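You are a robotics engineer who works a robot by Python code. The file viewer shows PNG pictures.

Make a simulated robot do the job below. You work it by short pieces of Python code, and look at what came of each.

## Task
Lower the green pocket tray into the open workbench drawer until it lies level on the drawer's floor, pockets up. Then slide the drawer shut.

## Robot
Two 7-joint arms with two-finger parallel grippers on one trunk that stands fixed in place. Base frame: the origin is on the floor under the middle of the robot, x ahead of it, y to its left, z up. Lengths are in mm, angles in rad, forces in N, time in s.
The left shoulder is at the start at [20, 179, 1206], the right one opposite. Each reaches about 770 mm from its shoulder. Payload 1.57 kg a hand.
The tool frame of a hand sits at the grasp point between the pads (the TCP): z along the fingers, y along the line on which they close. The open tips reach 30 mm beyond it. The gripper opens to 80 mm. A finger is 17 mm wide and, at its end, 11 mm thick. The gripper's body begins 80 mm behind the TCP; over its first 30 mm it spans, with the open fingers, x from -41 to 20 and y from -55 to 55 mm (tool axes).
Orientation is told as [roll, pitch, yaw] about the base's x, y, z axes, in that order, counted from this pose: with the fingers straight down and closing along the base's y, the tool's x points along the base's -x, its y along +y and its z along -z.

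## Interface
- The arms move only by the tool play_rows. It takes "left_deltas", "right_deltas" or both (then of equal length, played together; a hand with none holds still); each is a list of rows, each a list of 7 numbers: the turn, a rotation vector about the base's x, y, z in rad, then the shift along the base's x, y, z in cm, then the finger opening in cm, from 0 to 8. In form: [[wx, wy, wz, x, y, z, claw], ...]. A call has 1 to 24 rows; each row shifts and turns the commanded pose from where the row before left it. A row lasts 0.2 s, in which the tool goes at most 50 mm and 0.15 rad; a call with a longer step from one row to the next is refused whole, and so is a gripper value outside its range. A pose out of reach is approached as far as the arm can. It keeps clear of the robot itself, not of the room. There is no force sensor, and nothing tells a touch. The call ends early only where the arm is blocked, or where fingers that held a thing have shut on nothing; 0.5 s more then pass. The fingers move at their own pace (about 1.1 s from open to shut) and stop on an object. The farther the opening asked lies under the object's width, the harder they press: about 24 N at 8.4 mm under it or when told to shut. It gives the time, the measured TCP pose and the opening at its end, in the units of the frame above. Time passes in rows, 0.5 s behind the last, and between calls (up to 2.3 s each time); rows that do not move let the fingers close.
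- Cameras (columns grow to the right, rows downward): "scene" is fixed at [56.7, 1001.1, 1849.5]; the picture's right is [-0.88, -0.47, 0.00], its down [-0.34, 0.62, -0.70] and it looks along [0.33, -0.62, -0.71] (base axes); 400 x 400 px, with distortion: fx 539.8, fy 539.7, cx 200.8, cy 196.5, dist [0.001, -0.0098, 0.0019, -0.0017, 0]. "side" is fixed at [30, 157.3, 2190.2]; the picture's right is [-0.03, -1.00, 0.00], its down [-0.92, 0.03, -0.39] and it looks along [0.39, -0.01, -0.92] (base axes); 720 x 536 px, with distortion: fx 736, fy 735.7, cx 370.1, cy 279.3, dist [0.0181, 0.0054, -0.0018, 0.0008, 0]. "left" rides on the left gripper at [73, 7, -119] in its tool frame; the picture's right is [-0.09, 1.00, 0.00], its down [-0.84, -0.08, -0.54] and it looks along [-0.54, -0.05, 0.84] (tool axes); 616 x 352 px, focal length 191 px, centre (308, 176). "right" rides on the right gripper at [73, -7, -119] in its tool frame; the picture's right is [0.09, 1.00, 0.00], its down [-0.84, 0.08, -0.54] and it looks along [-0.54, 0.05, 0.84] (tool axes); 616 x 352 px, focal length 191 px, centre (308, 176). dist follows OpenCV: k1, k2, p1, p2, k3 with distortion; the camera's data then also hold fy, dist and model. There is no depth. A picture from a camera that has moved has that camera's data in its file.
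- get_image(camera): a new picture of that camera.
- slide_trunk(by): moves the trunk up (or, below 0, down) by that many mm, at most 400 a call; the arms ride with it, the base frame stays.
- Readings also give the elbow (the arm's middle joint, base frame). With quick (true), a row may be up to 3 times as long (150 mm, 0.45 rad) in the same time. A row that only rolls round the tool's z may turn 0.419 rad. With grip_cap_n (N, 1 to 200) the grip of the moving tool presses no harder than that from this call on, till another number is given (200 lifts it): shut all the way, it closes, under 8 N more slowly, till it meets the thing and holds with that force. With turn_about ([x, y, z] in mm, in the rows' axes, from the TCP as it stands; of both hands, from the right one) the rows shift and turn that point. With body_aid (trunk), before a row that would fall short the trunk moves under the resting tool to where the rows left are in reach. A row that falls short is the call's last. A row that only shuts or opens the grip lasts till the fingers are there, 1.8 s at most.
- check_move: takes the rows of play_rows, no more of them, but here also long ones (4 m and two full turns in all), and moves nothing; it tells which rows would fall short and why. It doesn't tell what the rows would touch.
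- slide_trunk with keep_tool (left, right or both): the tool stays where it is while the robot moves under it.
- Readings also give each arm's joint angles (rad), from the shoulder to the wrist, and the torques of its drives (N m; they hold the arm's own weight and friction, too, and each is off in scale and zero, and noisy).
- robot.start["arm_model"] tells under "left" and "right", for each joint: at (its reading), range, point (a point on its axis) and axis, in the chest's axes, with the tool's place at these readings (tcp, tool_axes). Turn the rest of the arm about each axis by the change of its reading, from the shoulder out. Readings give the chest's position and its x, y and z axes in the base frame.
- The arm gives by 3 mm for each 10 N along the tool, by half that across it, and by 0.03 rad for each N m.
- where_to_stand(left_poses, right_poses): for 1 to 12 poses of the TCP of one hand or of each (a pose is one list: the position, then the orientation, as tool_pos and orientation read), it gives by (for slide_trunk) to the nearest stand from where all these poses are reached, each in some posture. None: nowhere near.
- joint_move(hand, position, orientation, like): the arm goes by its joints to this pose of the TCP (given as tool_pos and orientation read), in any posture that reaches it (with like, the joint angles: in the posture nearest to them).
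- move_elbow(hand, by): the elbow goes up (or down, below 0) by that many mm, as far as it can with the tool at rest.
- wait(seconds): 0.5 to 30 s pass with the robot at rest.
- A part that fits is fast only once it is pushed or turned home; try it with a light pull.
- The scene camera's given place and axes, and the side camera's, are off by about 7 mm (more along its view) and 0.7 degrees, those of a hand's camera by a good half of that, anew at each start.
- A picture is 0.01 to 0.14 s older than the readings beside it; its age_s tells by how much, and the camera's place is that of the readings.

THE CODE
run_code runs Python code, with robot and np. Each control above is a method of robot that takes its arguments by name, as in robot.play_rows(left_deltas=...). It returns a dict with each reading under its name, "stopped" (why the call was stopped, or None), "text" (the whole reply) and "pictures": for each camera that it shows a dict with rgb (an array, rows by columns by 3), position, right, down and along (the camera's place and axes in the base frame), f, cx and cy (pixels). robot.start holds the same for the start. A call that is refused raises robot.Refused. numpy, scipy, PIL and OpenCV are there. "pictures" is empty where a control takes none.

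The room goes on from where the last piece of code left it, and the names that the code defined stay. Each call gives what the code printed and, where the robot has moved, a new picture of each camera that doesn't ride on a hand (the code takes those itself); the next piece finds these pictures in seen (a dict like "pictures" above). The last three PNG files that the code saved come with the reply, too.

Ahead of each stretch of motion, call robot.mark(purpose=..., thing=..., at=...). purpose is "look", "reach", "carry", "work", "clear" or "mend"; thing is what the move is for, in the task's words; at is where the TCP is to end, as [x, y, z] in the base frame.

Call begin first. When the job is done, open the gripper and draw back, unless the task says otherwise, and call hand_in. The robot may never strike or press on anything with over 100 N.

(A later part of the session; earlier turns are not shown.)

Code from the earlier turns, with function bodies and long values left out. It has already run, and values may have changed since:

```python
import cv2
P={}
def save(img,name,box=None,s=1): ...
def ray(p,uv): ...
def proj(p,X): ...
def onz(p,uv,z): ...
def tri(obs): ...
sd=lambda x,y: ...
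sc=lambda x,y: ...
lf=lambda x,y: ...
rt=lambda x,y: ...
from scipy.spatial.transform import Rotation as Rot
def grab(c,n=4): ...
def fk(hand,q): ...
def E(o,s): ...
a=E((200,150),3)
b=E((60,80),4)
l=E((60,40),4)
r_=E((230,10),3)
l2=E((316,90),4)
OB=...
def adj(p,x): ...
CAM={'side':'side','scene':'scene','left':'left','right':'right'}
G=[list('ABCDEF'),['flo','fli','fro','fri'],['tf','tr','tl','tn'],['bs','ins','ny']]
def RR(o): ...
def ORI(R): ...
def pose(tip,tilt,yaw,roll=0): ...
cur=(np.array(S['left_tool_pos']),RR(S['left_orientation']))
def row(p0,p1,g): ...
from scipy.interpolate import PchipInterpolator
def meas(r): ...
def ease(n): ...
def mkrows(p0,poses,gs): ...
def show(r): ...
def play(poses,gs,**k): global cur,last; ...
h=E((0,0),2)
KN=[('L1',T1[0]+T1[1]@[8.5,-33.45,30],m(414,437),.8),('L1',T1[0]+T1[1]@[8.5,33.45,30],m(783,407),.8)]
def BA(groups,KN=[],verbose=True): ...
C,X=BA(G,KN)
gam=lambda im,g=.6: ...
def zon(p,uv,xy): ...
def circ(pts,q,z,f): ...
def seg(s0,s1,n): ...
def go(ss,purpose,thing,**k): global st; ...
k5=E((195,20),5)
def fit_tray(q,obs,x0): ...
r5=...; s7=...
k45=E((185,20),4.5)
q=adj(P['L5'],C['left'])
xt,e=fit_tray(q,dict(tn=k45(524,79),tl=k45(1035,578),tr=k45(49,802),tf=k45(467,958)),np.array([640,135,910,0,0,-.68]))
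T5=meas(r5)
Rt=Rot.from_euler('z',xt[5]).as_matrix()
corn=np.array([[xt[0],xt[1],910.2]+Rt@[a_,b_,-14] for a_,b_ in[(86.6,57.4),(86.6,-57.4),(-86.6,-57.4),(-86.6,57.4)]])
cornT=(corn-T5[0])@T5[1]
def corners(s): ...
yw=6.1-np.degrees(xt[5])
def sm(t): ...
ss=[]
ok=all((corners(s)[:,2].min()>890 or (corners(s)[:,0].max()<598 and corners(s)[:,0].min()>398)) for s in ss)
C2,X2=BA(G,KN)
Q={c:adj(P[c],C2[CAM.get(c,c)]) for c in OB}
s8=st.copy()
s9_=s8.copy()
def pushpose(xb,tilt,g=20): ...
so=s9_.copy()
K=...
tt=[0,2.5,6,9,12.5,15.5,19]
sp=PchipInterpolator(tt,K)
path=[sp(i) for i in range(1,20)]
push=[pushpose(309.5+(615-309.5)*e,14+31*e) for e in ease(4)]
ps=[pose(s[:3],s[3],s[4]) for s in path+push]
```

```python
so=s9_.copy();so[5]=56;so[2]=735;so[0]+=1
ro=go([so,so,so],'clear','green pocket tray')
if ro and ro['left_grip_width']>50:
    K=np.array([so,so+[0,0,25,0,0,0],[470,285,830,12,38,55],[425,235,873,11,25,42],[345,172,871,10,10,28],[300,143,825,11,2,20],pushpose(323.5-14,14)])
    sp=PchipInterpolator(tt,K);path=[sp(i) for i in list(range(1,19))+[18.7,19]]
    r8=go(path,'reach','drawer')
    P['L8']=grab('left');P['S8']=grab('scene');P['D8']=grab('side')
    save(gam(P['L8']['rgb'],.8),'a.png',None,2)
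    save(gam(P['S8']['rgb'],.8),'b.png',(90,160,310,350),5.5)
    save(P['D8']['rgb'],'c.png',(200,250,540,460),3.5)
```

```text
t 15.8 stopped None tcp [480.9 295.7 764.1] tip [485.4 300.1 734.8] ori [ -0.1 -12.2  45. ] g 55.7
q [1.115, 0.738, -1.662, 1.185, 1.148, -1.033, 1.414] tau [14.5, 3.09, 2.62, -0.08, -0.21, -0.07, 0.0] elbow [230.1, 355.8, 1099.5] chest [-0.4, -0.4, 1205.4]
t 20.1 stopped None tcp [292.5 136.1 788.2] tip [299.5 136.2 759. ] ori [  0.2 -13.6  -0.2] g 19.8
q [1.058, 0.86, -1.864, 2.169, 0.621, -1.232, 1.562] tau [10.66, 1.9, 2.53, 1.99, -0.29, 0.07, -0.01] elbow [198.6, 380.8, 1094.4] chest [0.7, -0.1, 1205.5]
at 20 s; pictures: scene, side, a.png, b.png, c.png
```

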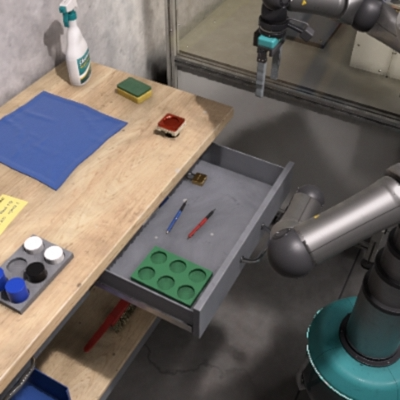

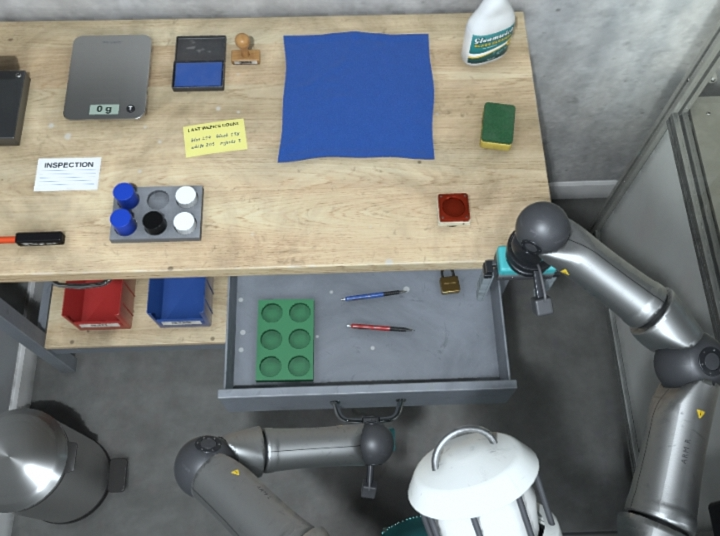

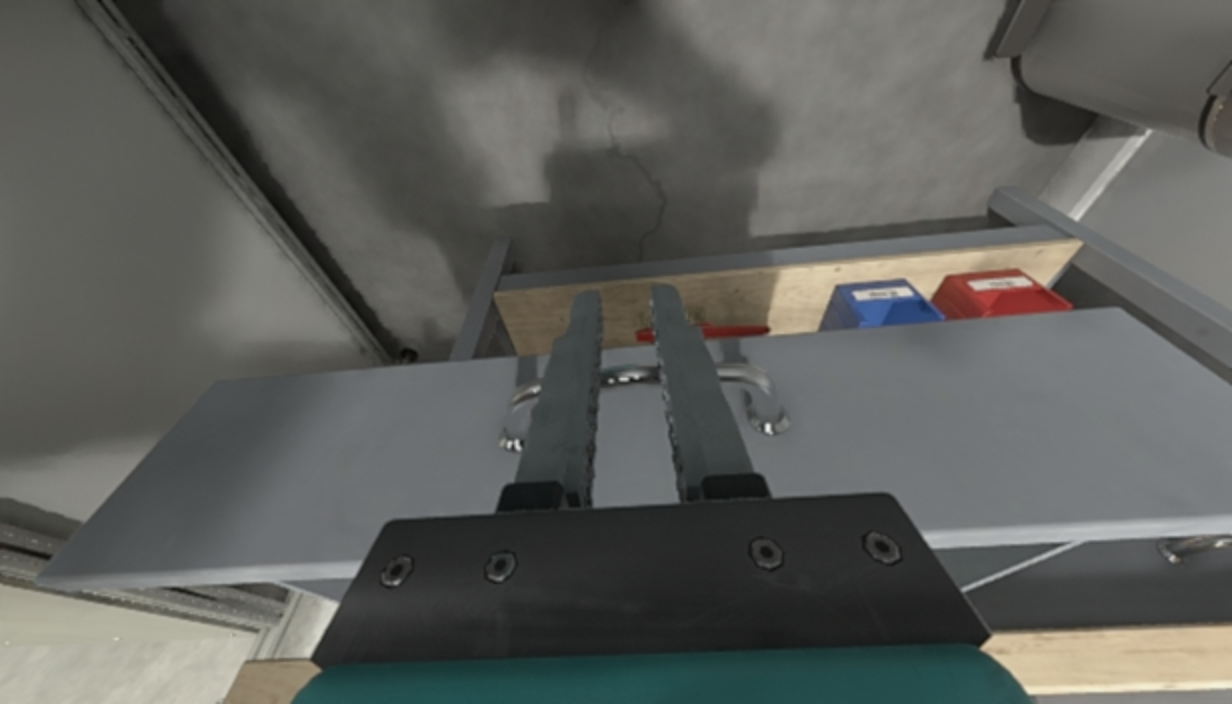

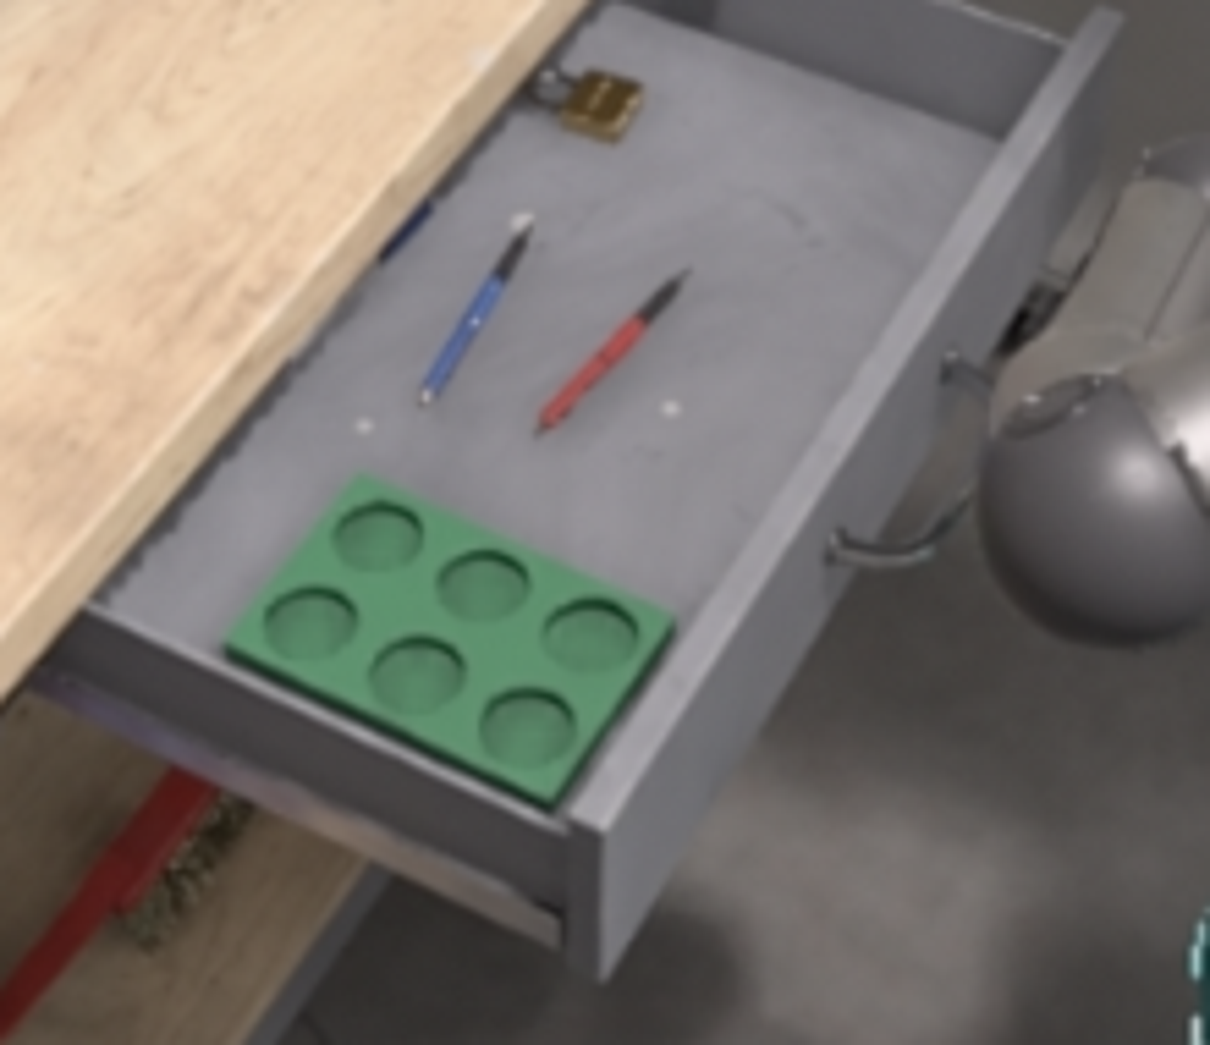

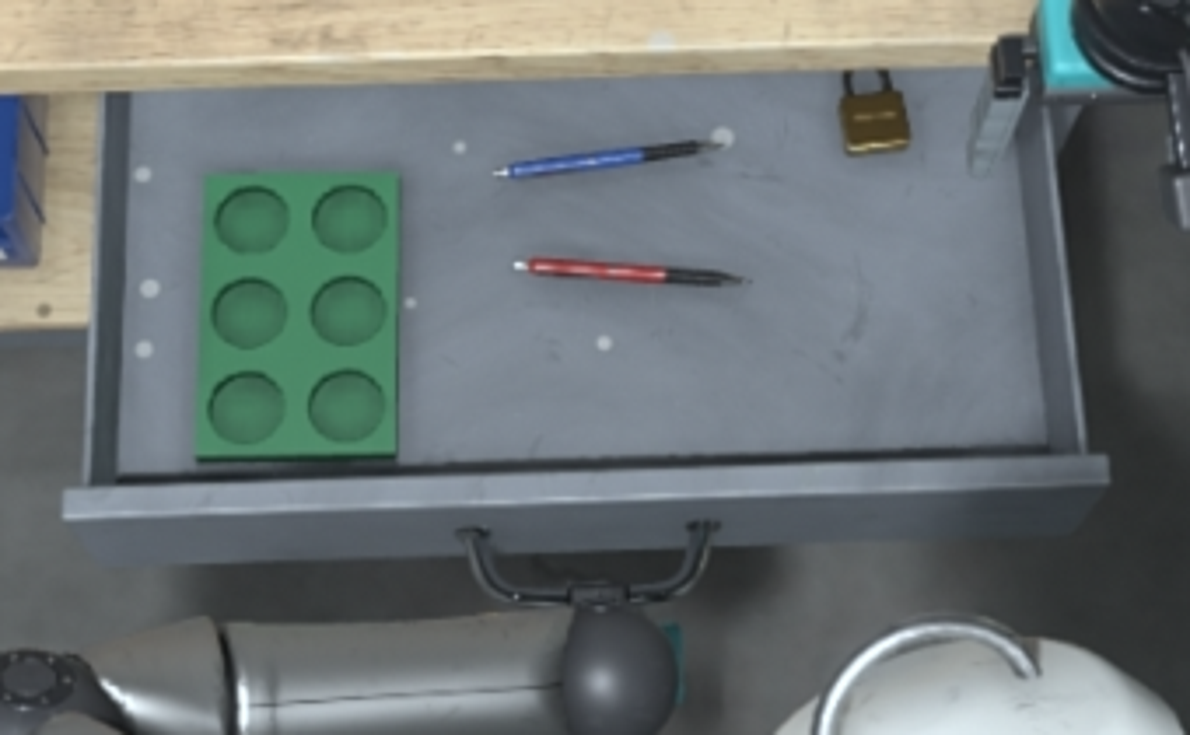

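```python
q8=adj(P['L8'],C2['left'])
print('own roots',tri([(Q['side'],a(403,758)),(Q['scene'],b(729,717)),(q8,h(769,422))]),tri([(Q['side'],a(603,750)),(Q['scene'],b(813,587)),(q8,h(516,441))]))
print('bar',tri([(Q['side'],a(507,816)),(Q['left'],l(578,50)),(Q['right'],r_(598,54)),(q8,h(630,376))]))
print('front corners',tri([(q8,h(1120,307)),(Q['side'],a(85,786)),(Q['scene'],b(558,1032))]))
print('nb root',onz(q8,h(1172,550),778))
print('nb bottom corner',tri([(Q['left'],l2(92,294)),(Q['scene'],(540/6,250+268/6))]),onz(Q['left'],l2(92,294),719),onz(Q['scene'],(540/6,250+268/6),719),onz(Q['scene'],(215/6,250+650/6),719))
print('nb bar',tri([(Q['left'],l2(490,250)),(Q['side'],(81,285.3)),(Q['right'],r_(1030,507))]))
d8=adj(P['D8'],C2['side']);s8_=adj(P['S8'],C2['scene']);f1=E((200,250),3.5);f2=E((90,160),5.5)
for u,v in [((204,173),(224,640)),((400,171),(361,473)),((397,454),(678,620)),((195,456),(551,797))]: print('tray',tri([(d8,f1(*u)),(s8_,f2(*v))]))
```

```text
own roots (array([362.1, 203. , 779.9]), [0.8, 1.0, 0.3]) (array([362.3,  75. , 780.2]), [2.3, 3.2, 1.6])
bar (array([322.9, 138. , 776.4]), [1.4, 2.2, 0.5, 1.1])
front corners (array([364.9, 418.2, 717.8]), [0.9, 0.1, 0.8])
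nb root [633.9364046  627.98589043 778.        ]
nb bottom corner (array([664.9, 442.9, 716.9]), [0.0, 0.0]) [663.68506766 442.59577495 719.        ] [663.76819521 443.91781296 719.        ] [666.11407736 642.86761454 719.        ]
nb bar (array([626.4, 724.9, 769.4]), [2.9, 2.1, 1.0])
tray (array([596.4, 360.7, 741.4]), [0.9, 0.9])
tray (array([596. , 243.1, 737.5]), [0.8, 0.8])
tray (array([420.8, 245.8, 735.7]), [0.9, 0.9])
tray (array([422.5, 361.8, 740.6]), [0.2, 0.2])
at 20 s; pictures: none, as the robot has not moved
```

```python
n=24;t_=np.arange(1,n+1)/n;ee=0.92*t_*t_*(3-2*t_)+0.08*t_
push=[pushpose(309.5+(625-309.5)*e,14+31*e) for e in ee]
r9_=go(push,'work','drawer')
P['L9']=grab('left');P['S9']=grab('scene');P['D9']=grab('side');P['R9']=grab('right')
print('cmd',push[-1])
save(gam(P['L9']['rgb'],.7),'a.png',None,2)
save(gam(P['S9']['rgb'],.7),'b.png',(0,140,240,400),4.5)
save(gam(P['R9']['rgb'],.9),'c.png',(250,110,616,230),3.5)
```

```text
t 25.4 stopped None tcp [604.3 138.6 777. ] tip [625.5 138.7 755.8] ori [ -0.1 -45.1   0.3] g 19.8
q [1.072, 0.389, -1.724, 0.99, 0.407, -0.604, 1.379] tau [19.19, 0.46, 2.91, -0.44, -0.64, 0.31, -0.13] elbow [264.5, 263.7, 1069.4] chest [1.1, 0.6, 1205.7]
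cmd [626.06066017 138.         756.84745674  45.           0.
  20.        ]
at 26 s; pictures: scene, side, a.png, b.png, c.png
```

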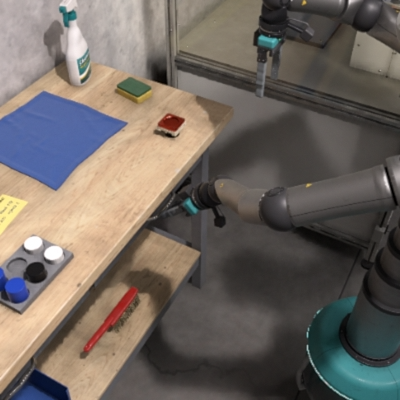

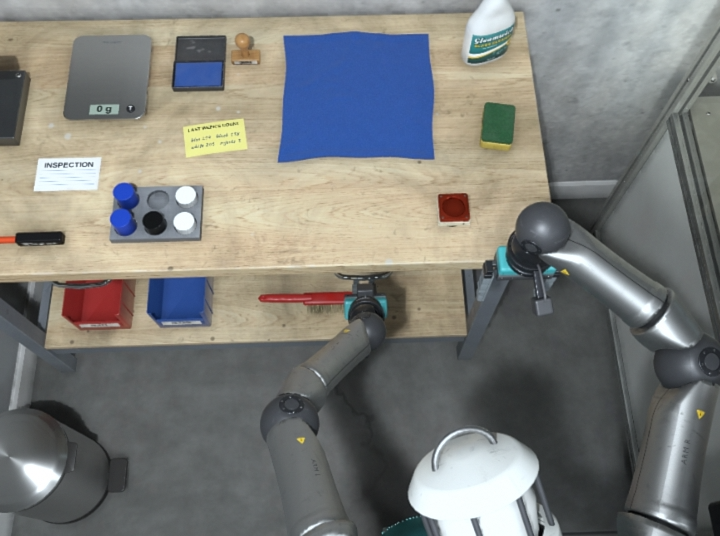

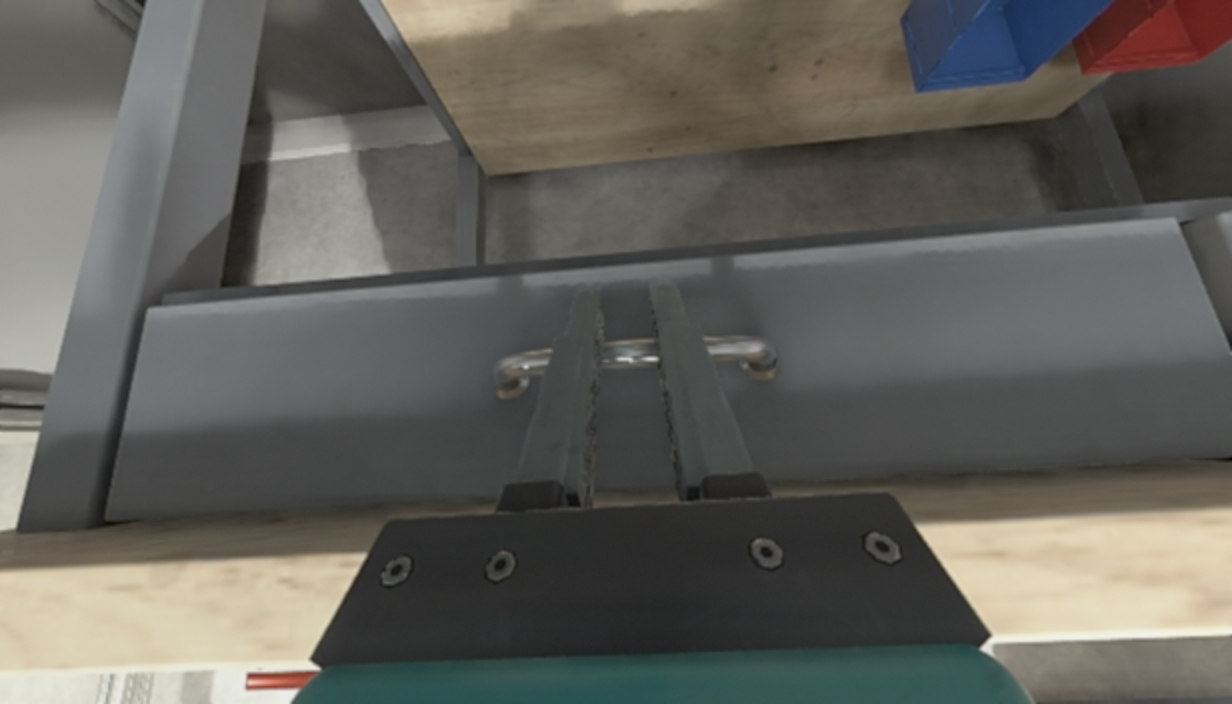

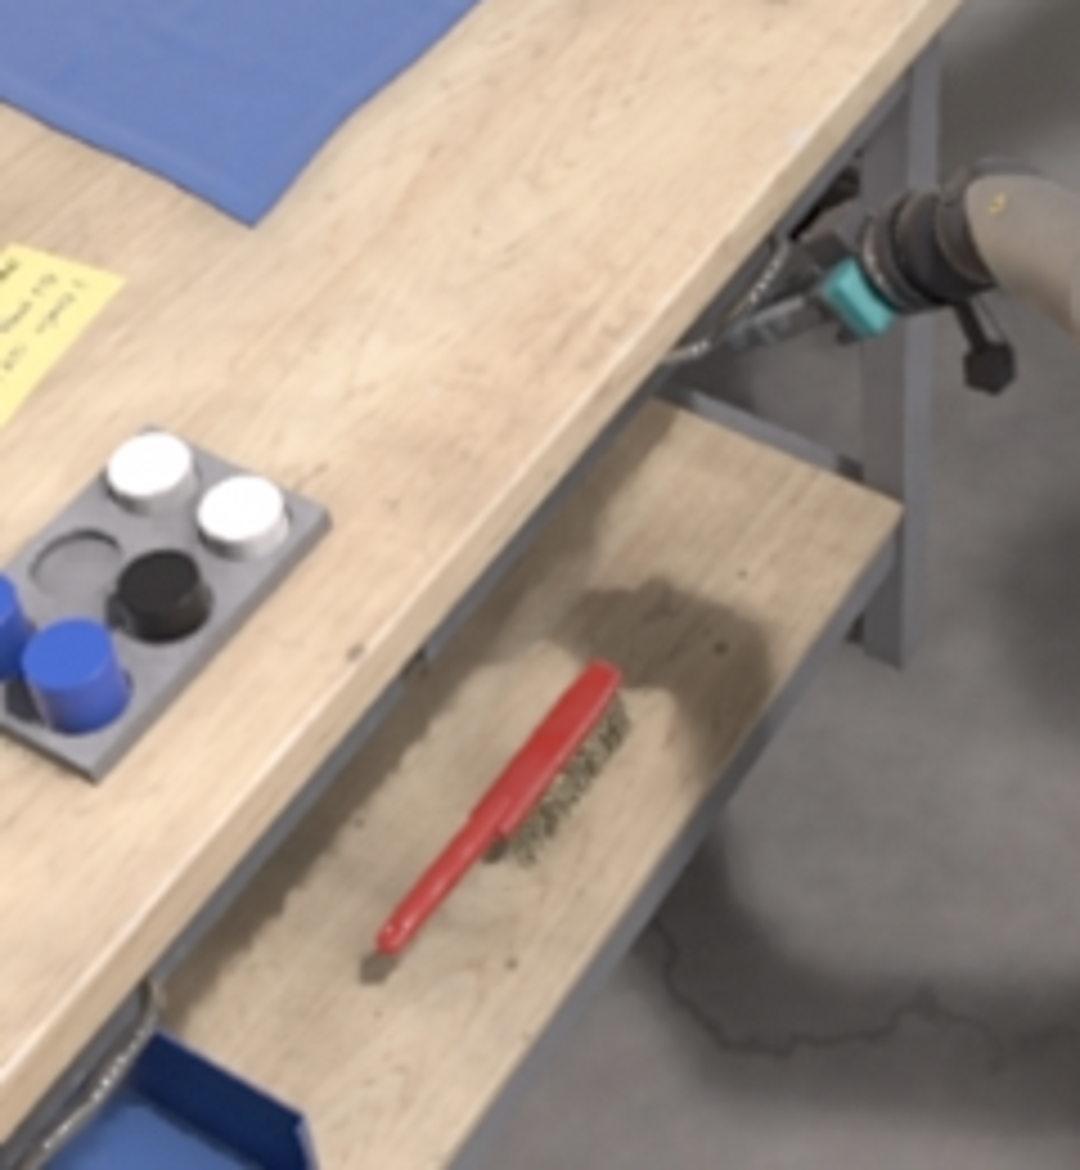

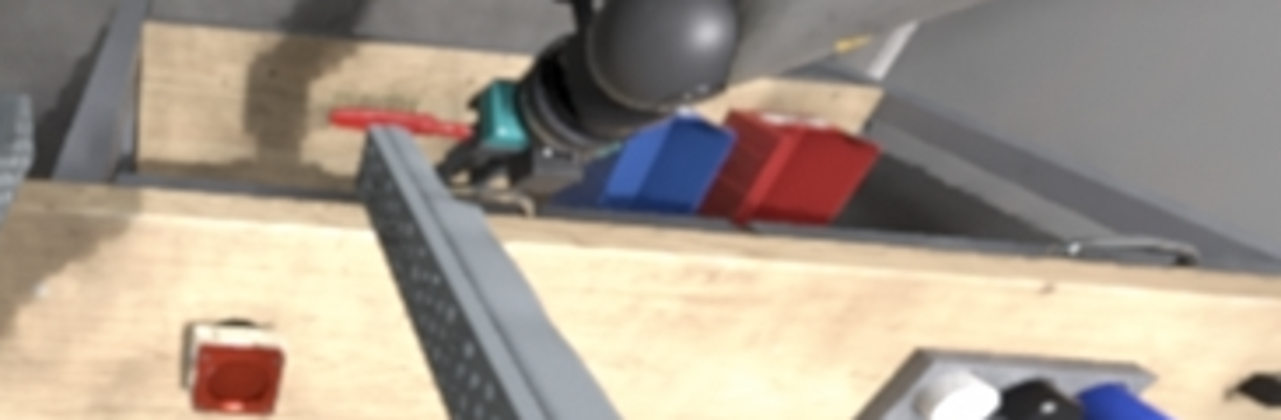

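```python
q9=adj(P['L9'],C2['left'])
def ony(p,uv,y):
    o,d=ray(p,uv);return o+d*(y-o[1])/d[1]
print(ony(q9,h(1177,218),418),ony(q9,h(147,308),-142),q9['position'])
print(ony(q8,h(1120,307),418),ony(q8,h(217,380),-142))
d9=adj(P['D9'],C2['side']);sc9=adj(P['S9'],C2['scene']);rr=adj(P['R9'],C2['right'])
def rect(p,z,x0,x1,y0,y1,sx=4,sy=1.1):
    xs=np.arange(x1,x0,-1/sx);ys=np.arange(y1,y0,-1/sy);YY,XX=np.meshgrid(ys,xs)
    uv=proj(p,np.c_[XX.ravel(),YY.ravel(),np.full(XX.size,z)]).reshape(XX.shape+(2,)).astype(np.float32)-.5
    return cv2.remap(p['rgb'].astype(np.float32),uv[...,0],uv[...,1],cv2.INTER_CUBIC).clip(0,255)
save(gam(np.vstack([rect(d9,777,590,660,-180,900),rect(sc9,718,630,700,-180,900),rect(rr,718,630,700,-180,900)]),.7),'a.png')
save(gam(P['L9']['rgb'],.6),'b.png',(536,80,616,250),6)
```

```text
[667.33566026 418.         717.35079711] [ 665.52590617 -142.          720.92779499] [473.05195653 141.84742397 808.52089333]
[363.88556327 418.         717.70227464] [ 368.19110979 -142.          717.45409579]
at 26 s; pictures: a.png, b.png
```

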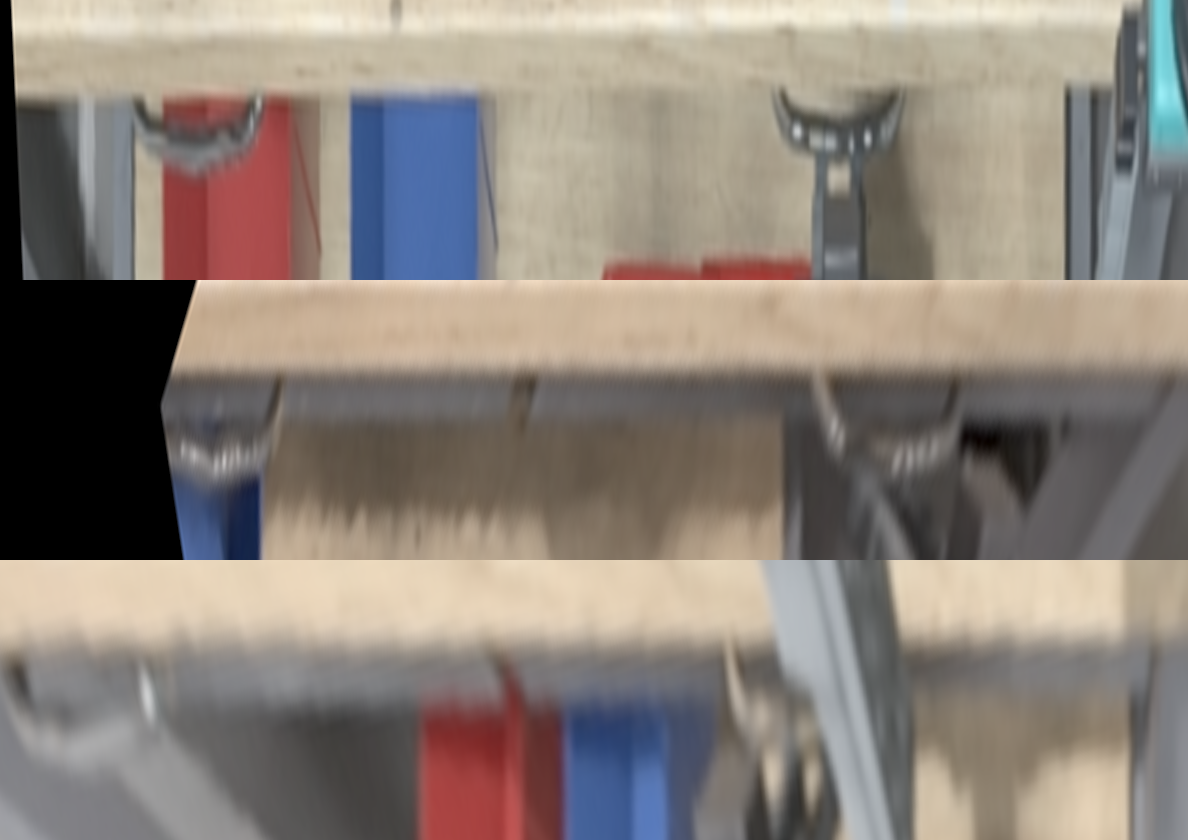

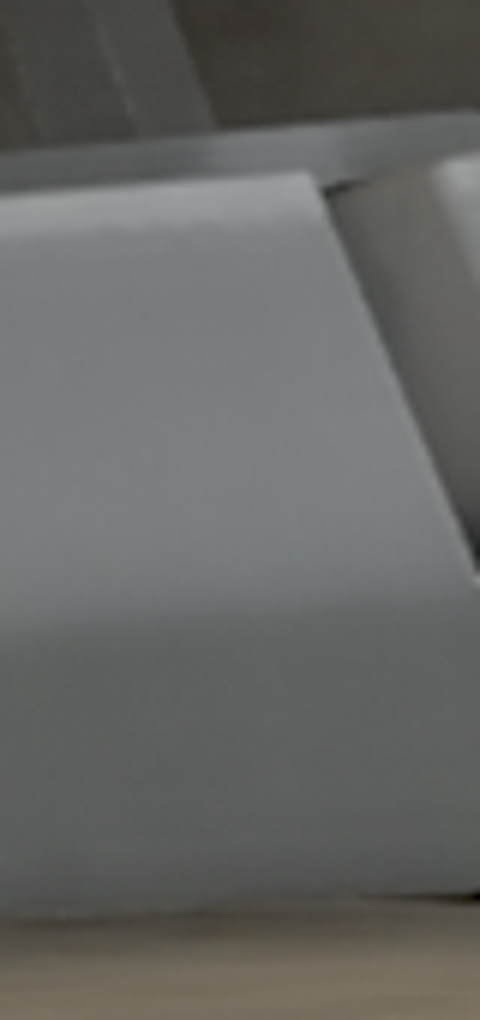

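```python
sa=st.copy();sb=np.array([480,145,800,38,0,20.])
ss=seg(sa,sb,8)
for i,s in enumerate(ss): s[5]=[20,20,32,44,56,68,80,80][i]
r10=go(ss,'clear','drawer')
P['L10']=grab('left');P['S10']=grab('scene');P['D10']=grab('side');P['R10']=grab('right')
save(gam(P['L10']['rgb'],.7),'a.png',None,2)
save(gam(np.vstack([rect(adj(P['D10'],C2['side']),777,590,660,-180,900),rect(adj(P['S10'],C2['scene']),718,630,700,-180,900)]),.7),'b.png')
```

```text
t 27.5 stopped None tcp [461.8 145.2 823.9] tip [480.3 145.1 800.3] ori [ -0.5 -38.2   0.3] g 80.0
q [1.11, 0.782, -1.761, 1.854, 0.353, -1.045, 1.534] tau [13.66, 1.04, 3.29, 0.81, -0.45, 0.18, -0.12] elbow [222.2, 366.9, 1099.7] chest [1.3, 0.6, 1206.0]
at 28 s; pictures: scene, side, a.png, b.png
```

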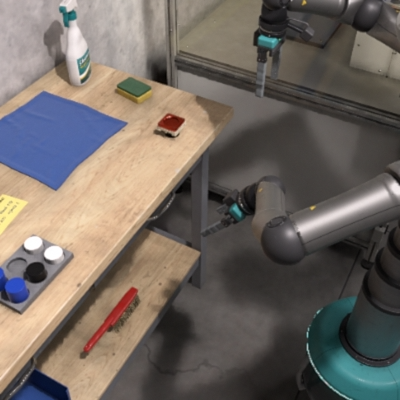

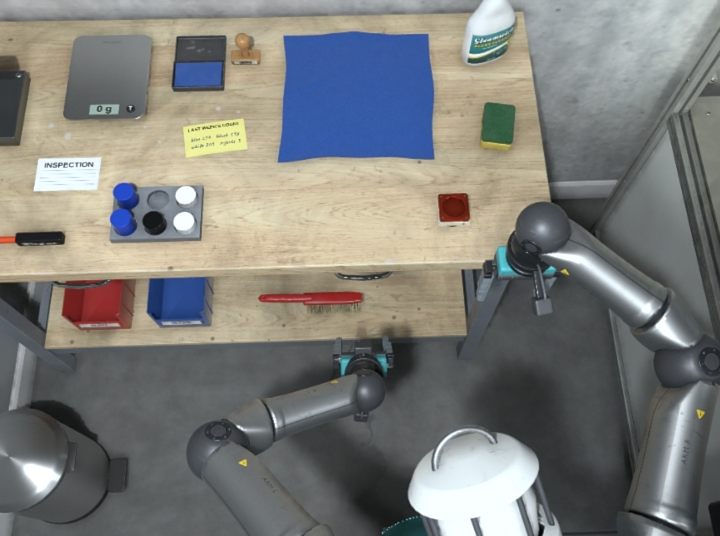

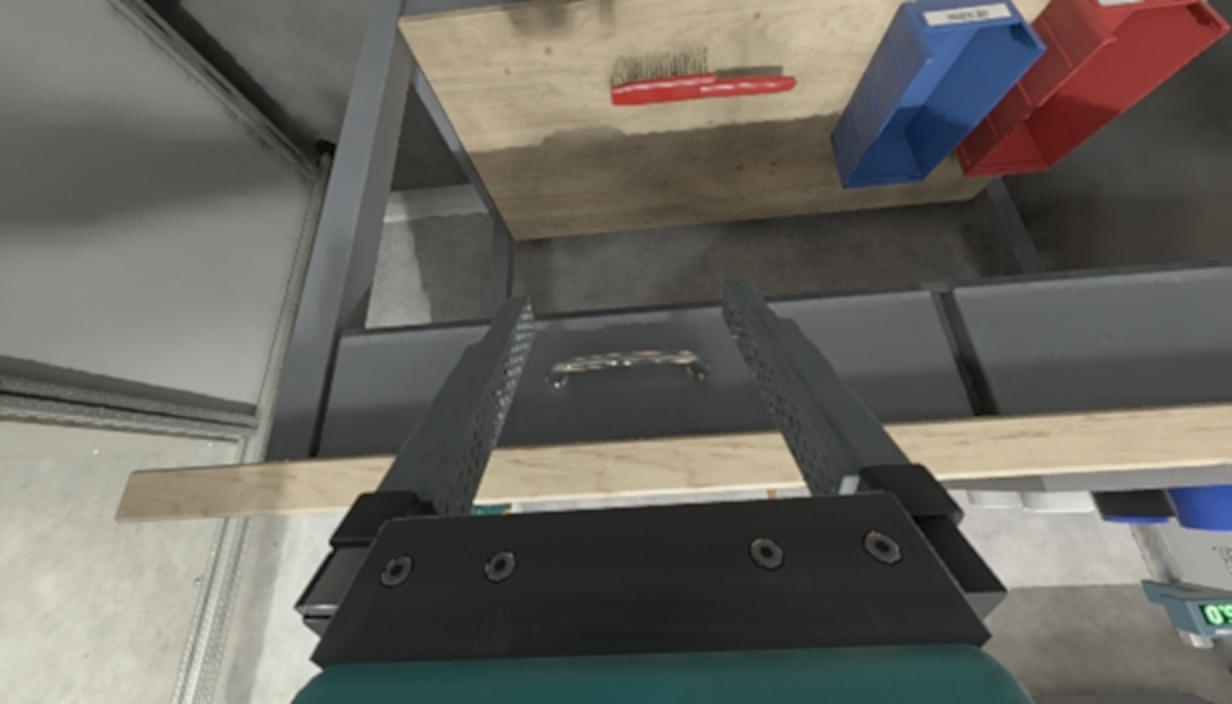

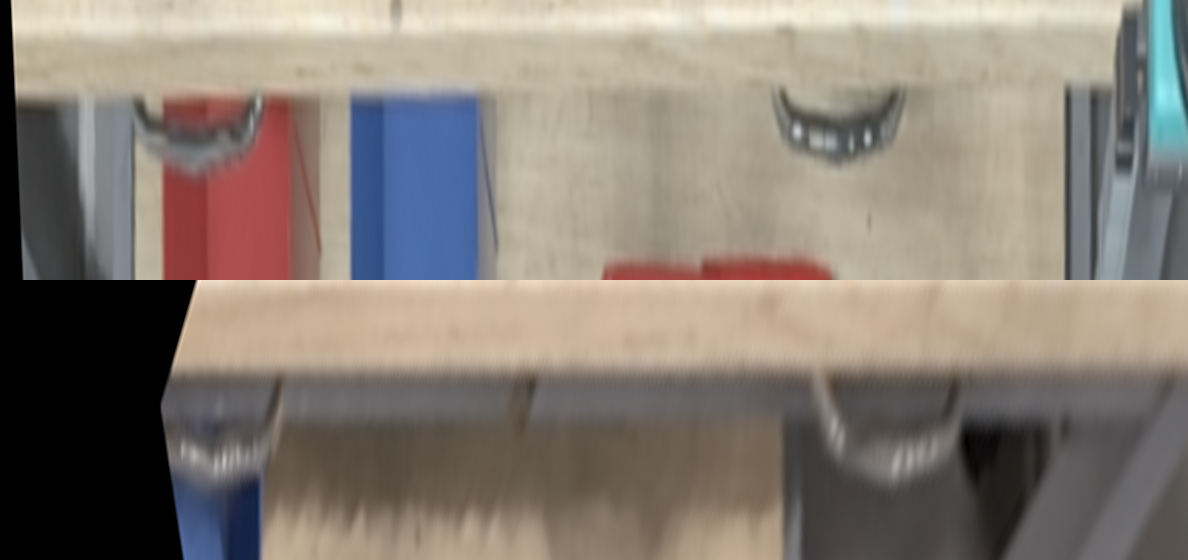

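Request:
hand_in()

```text
Handed in.
```

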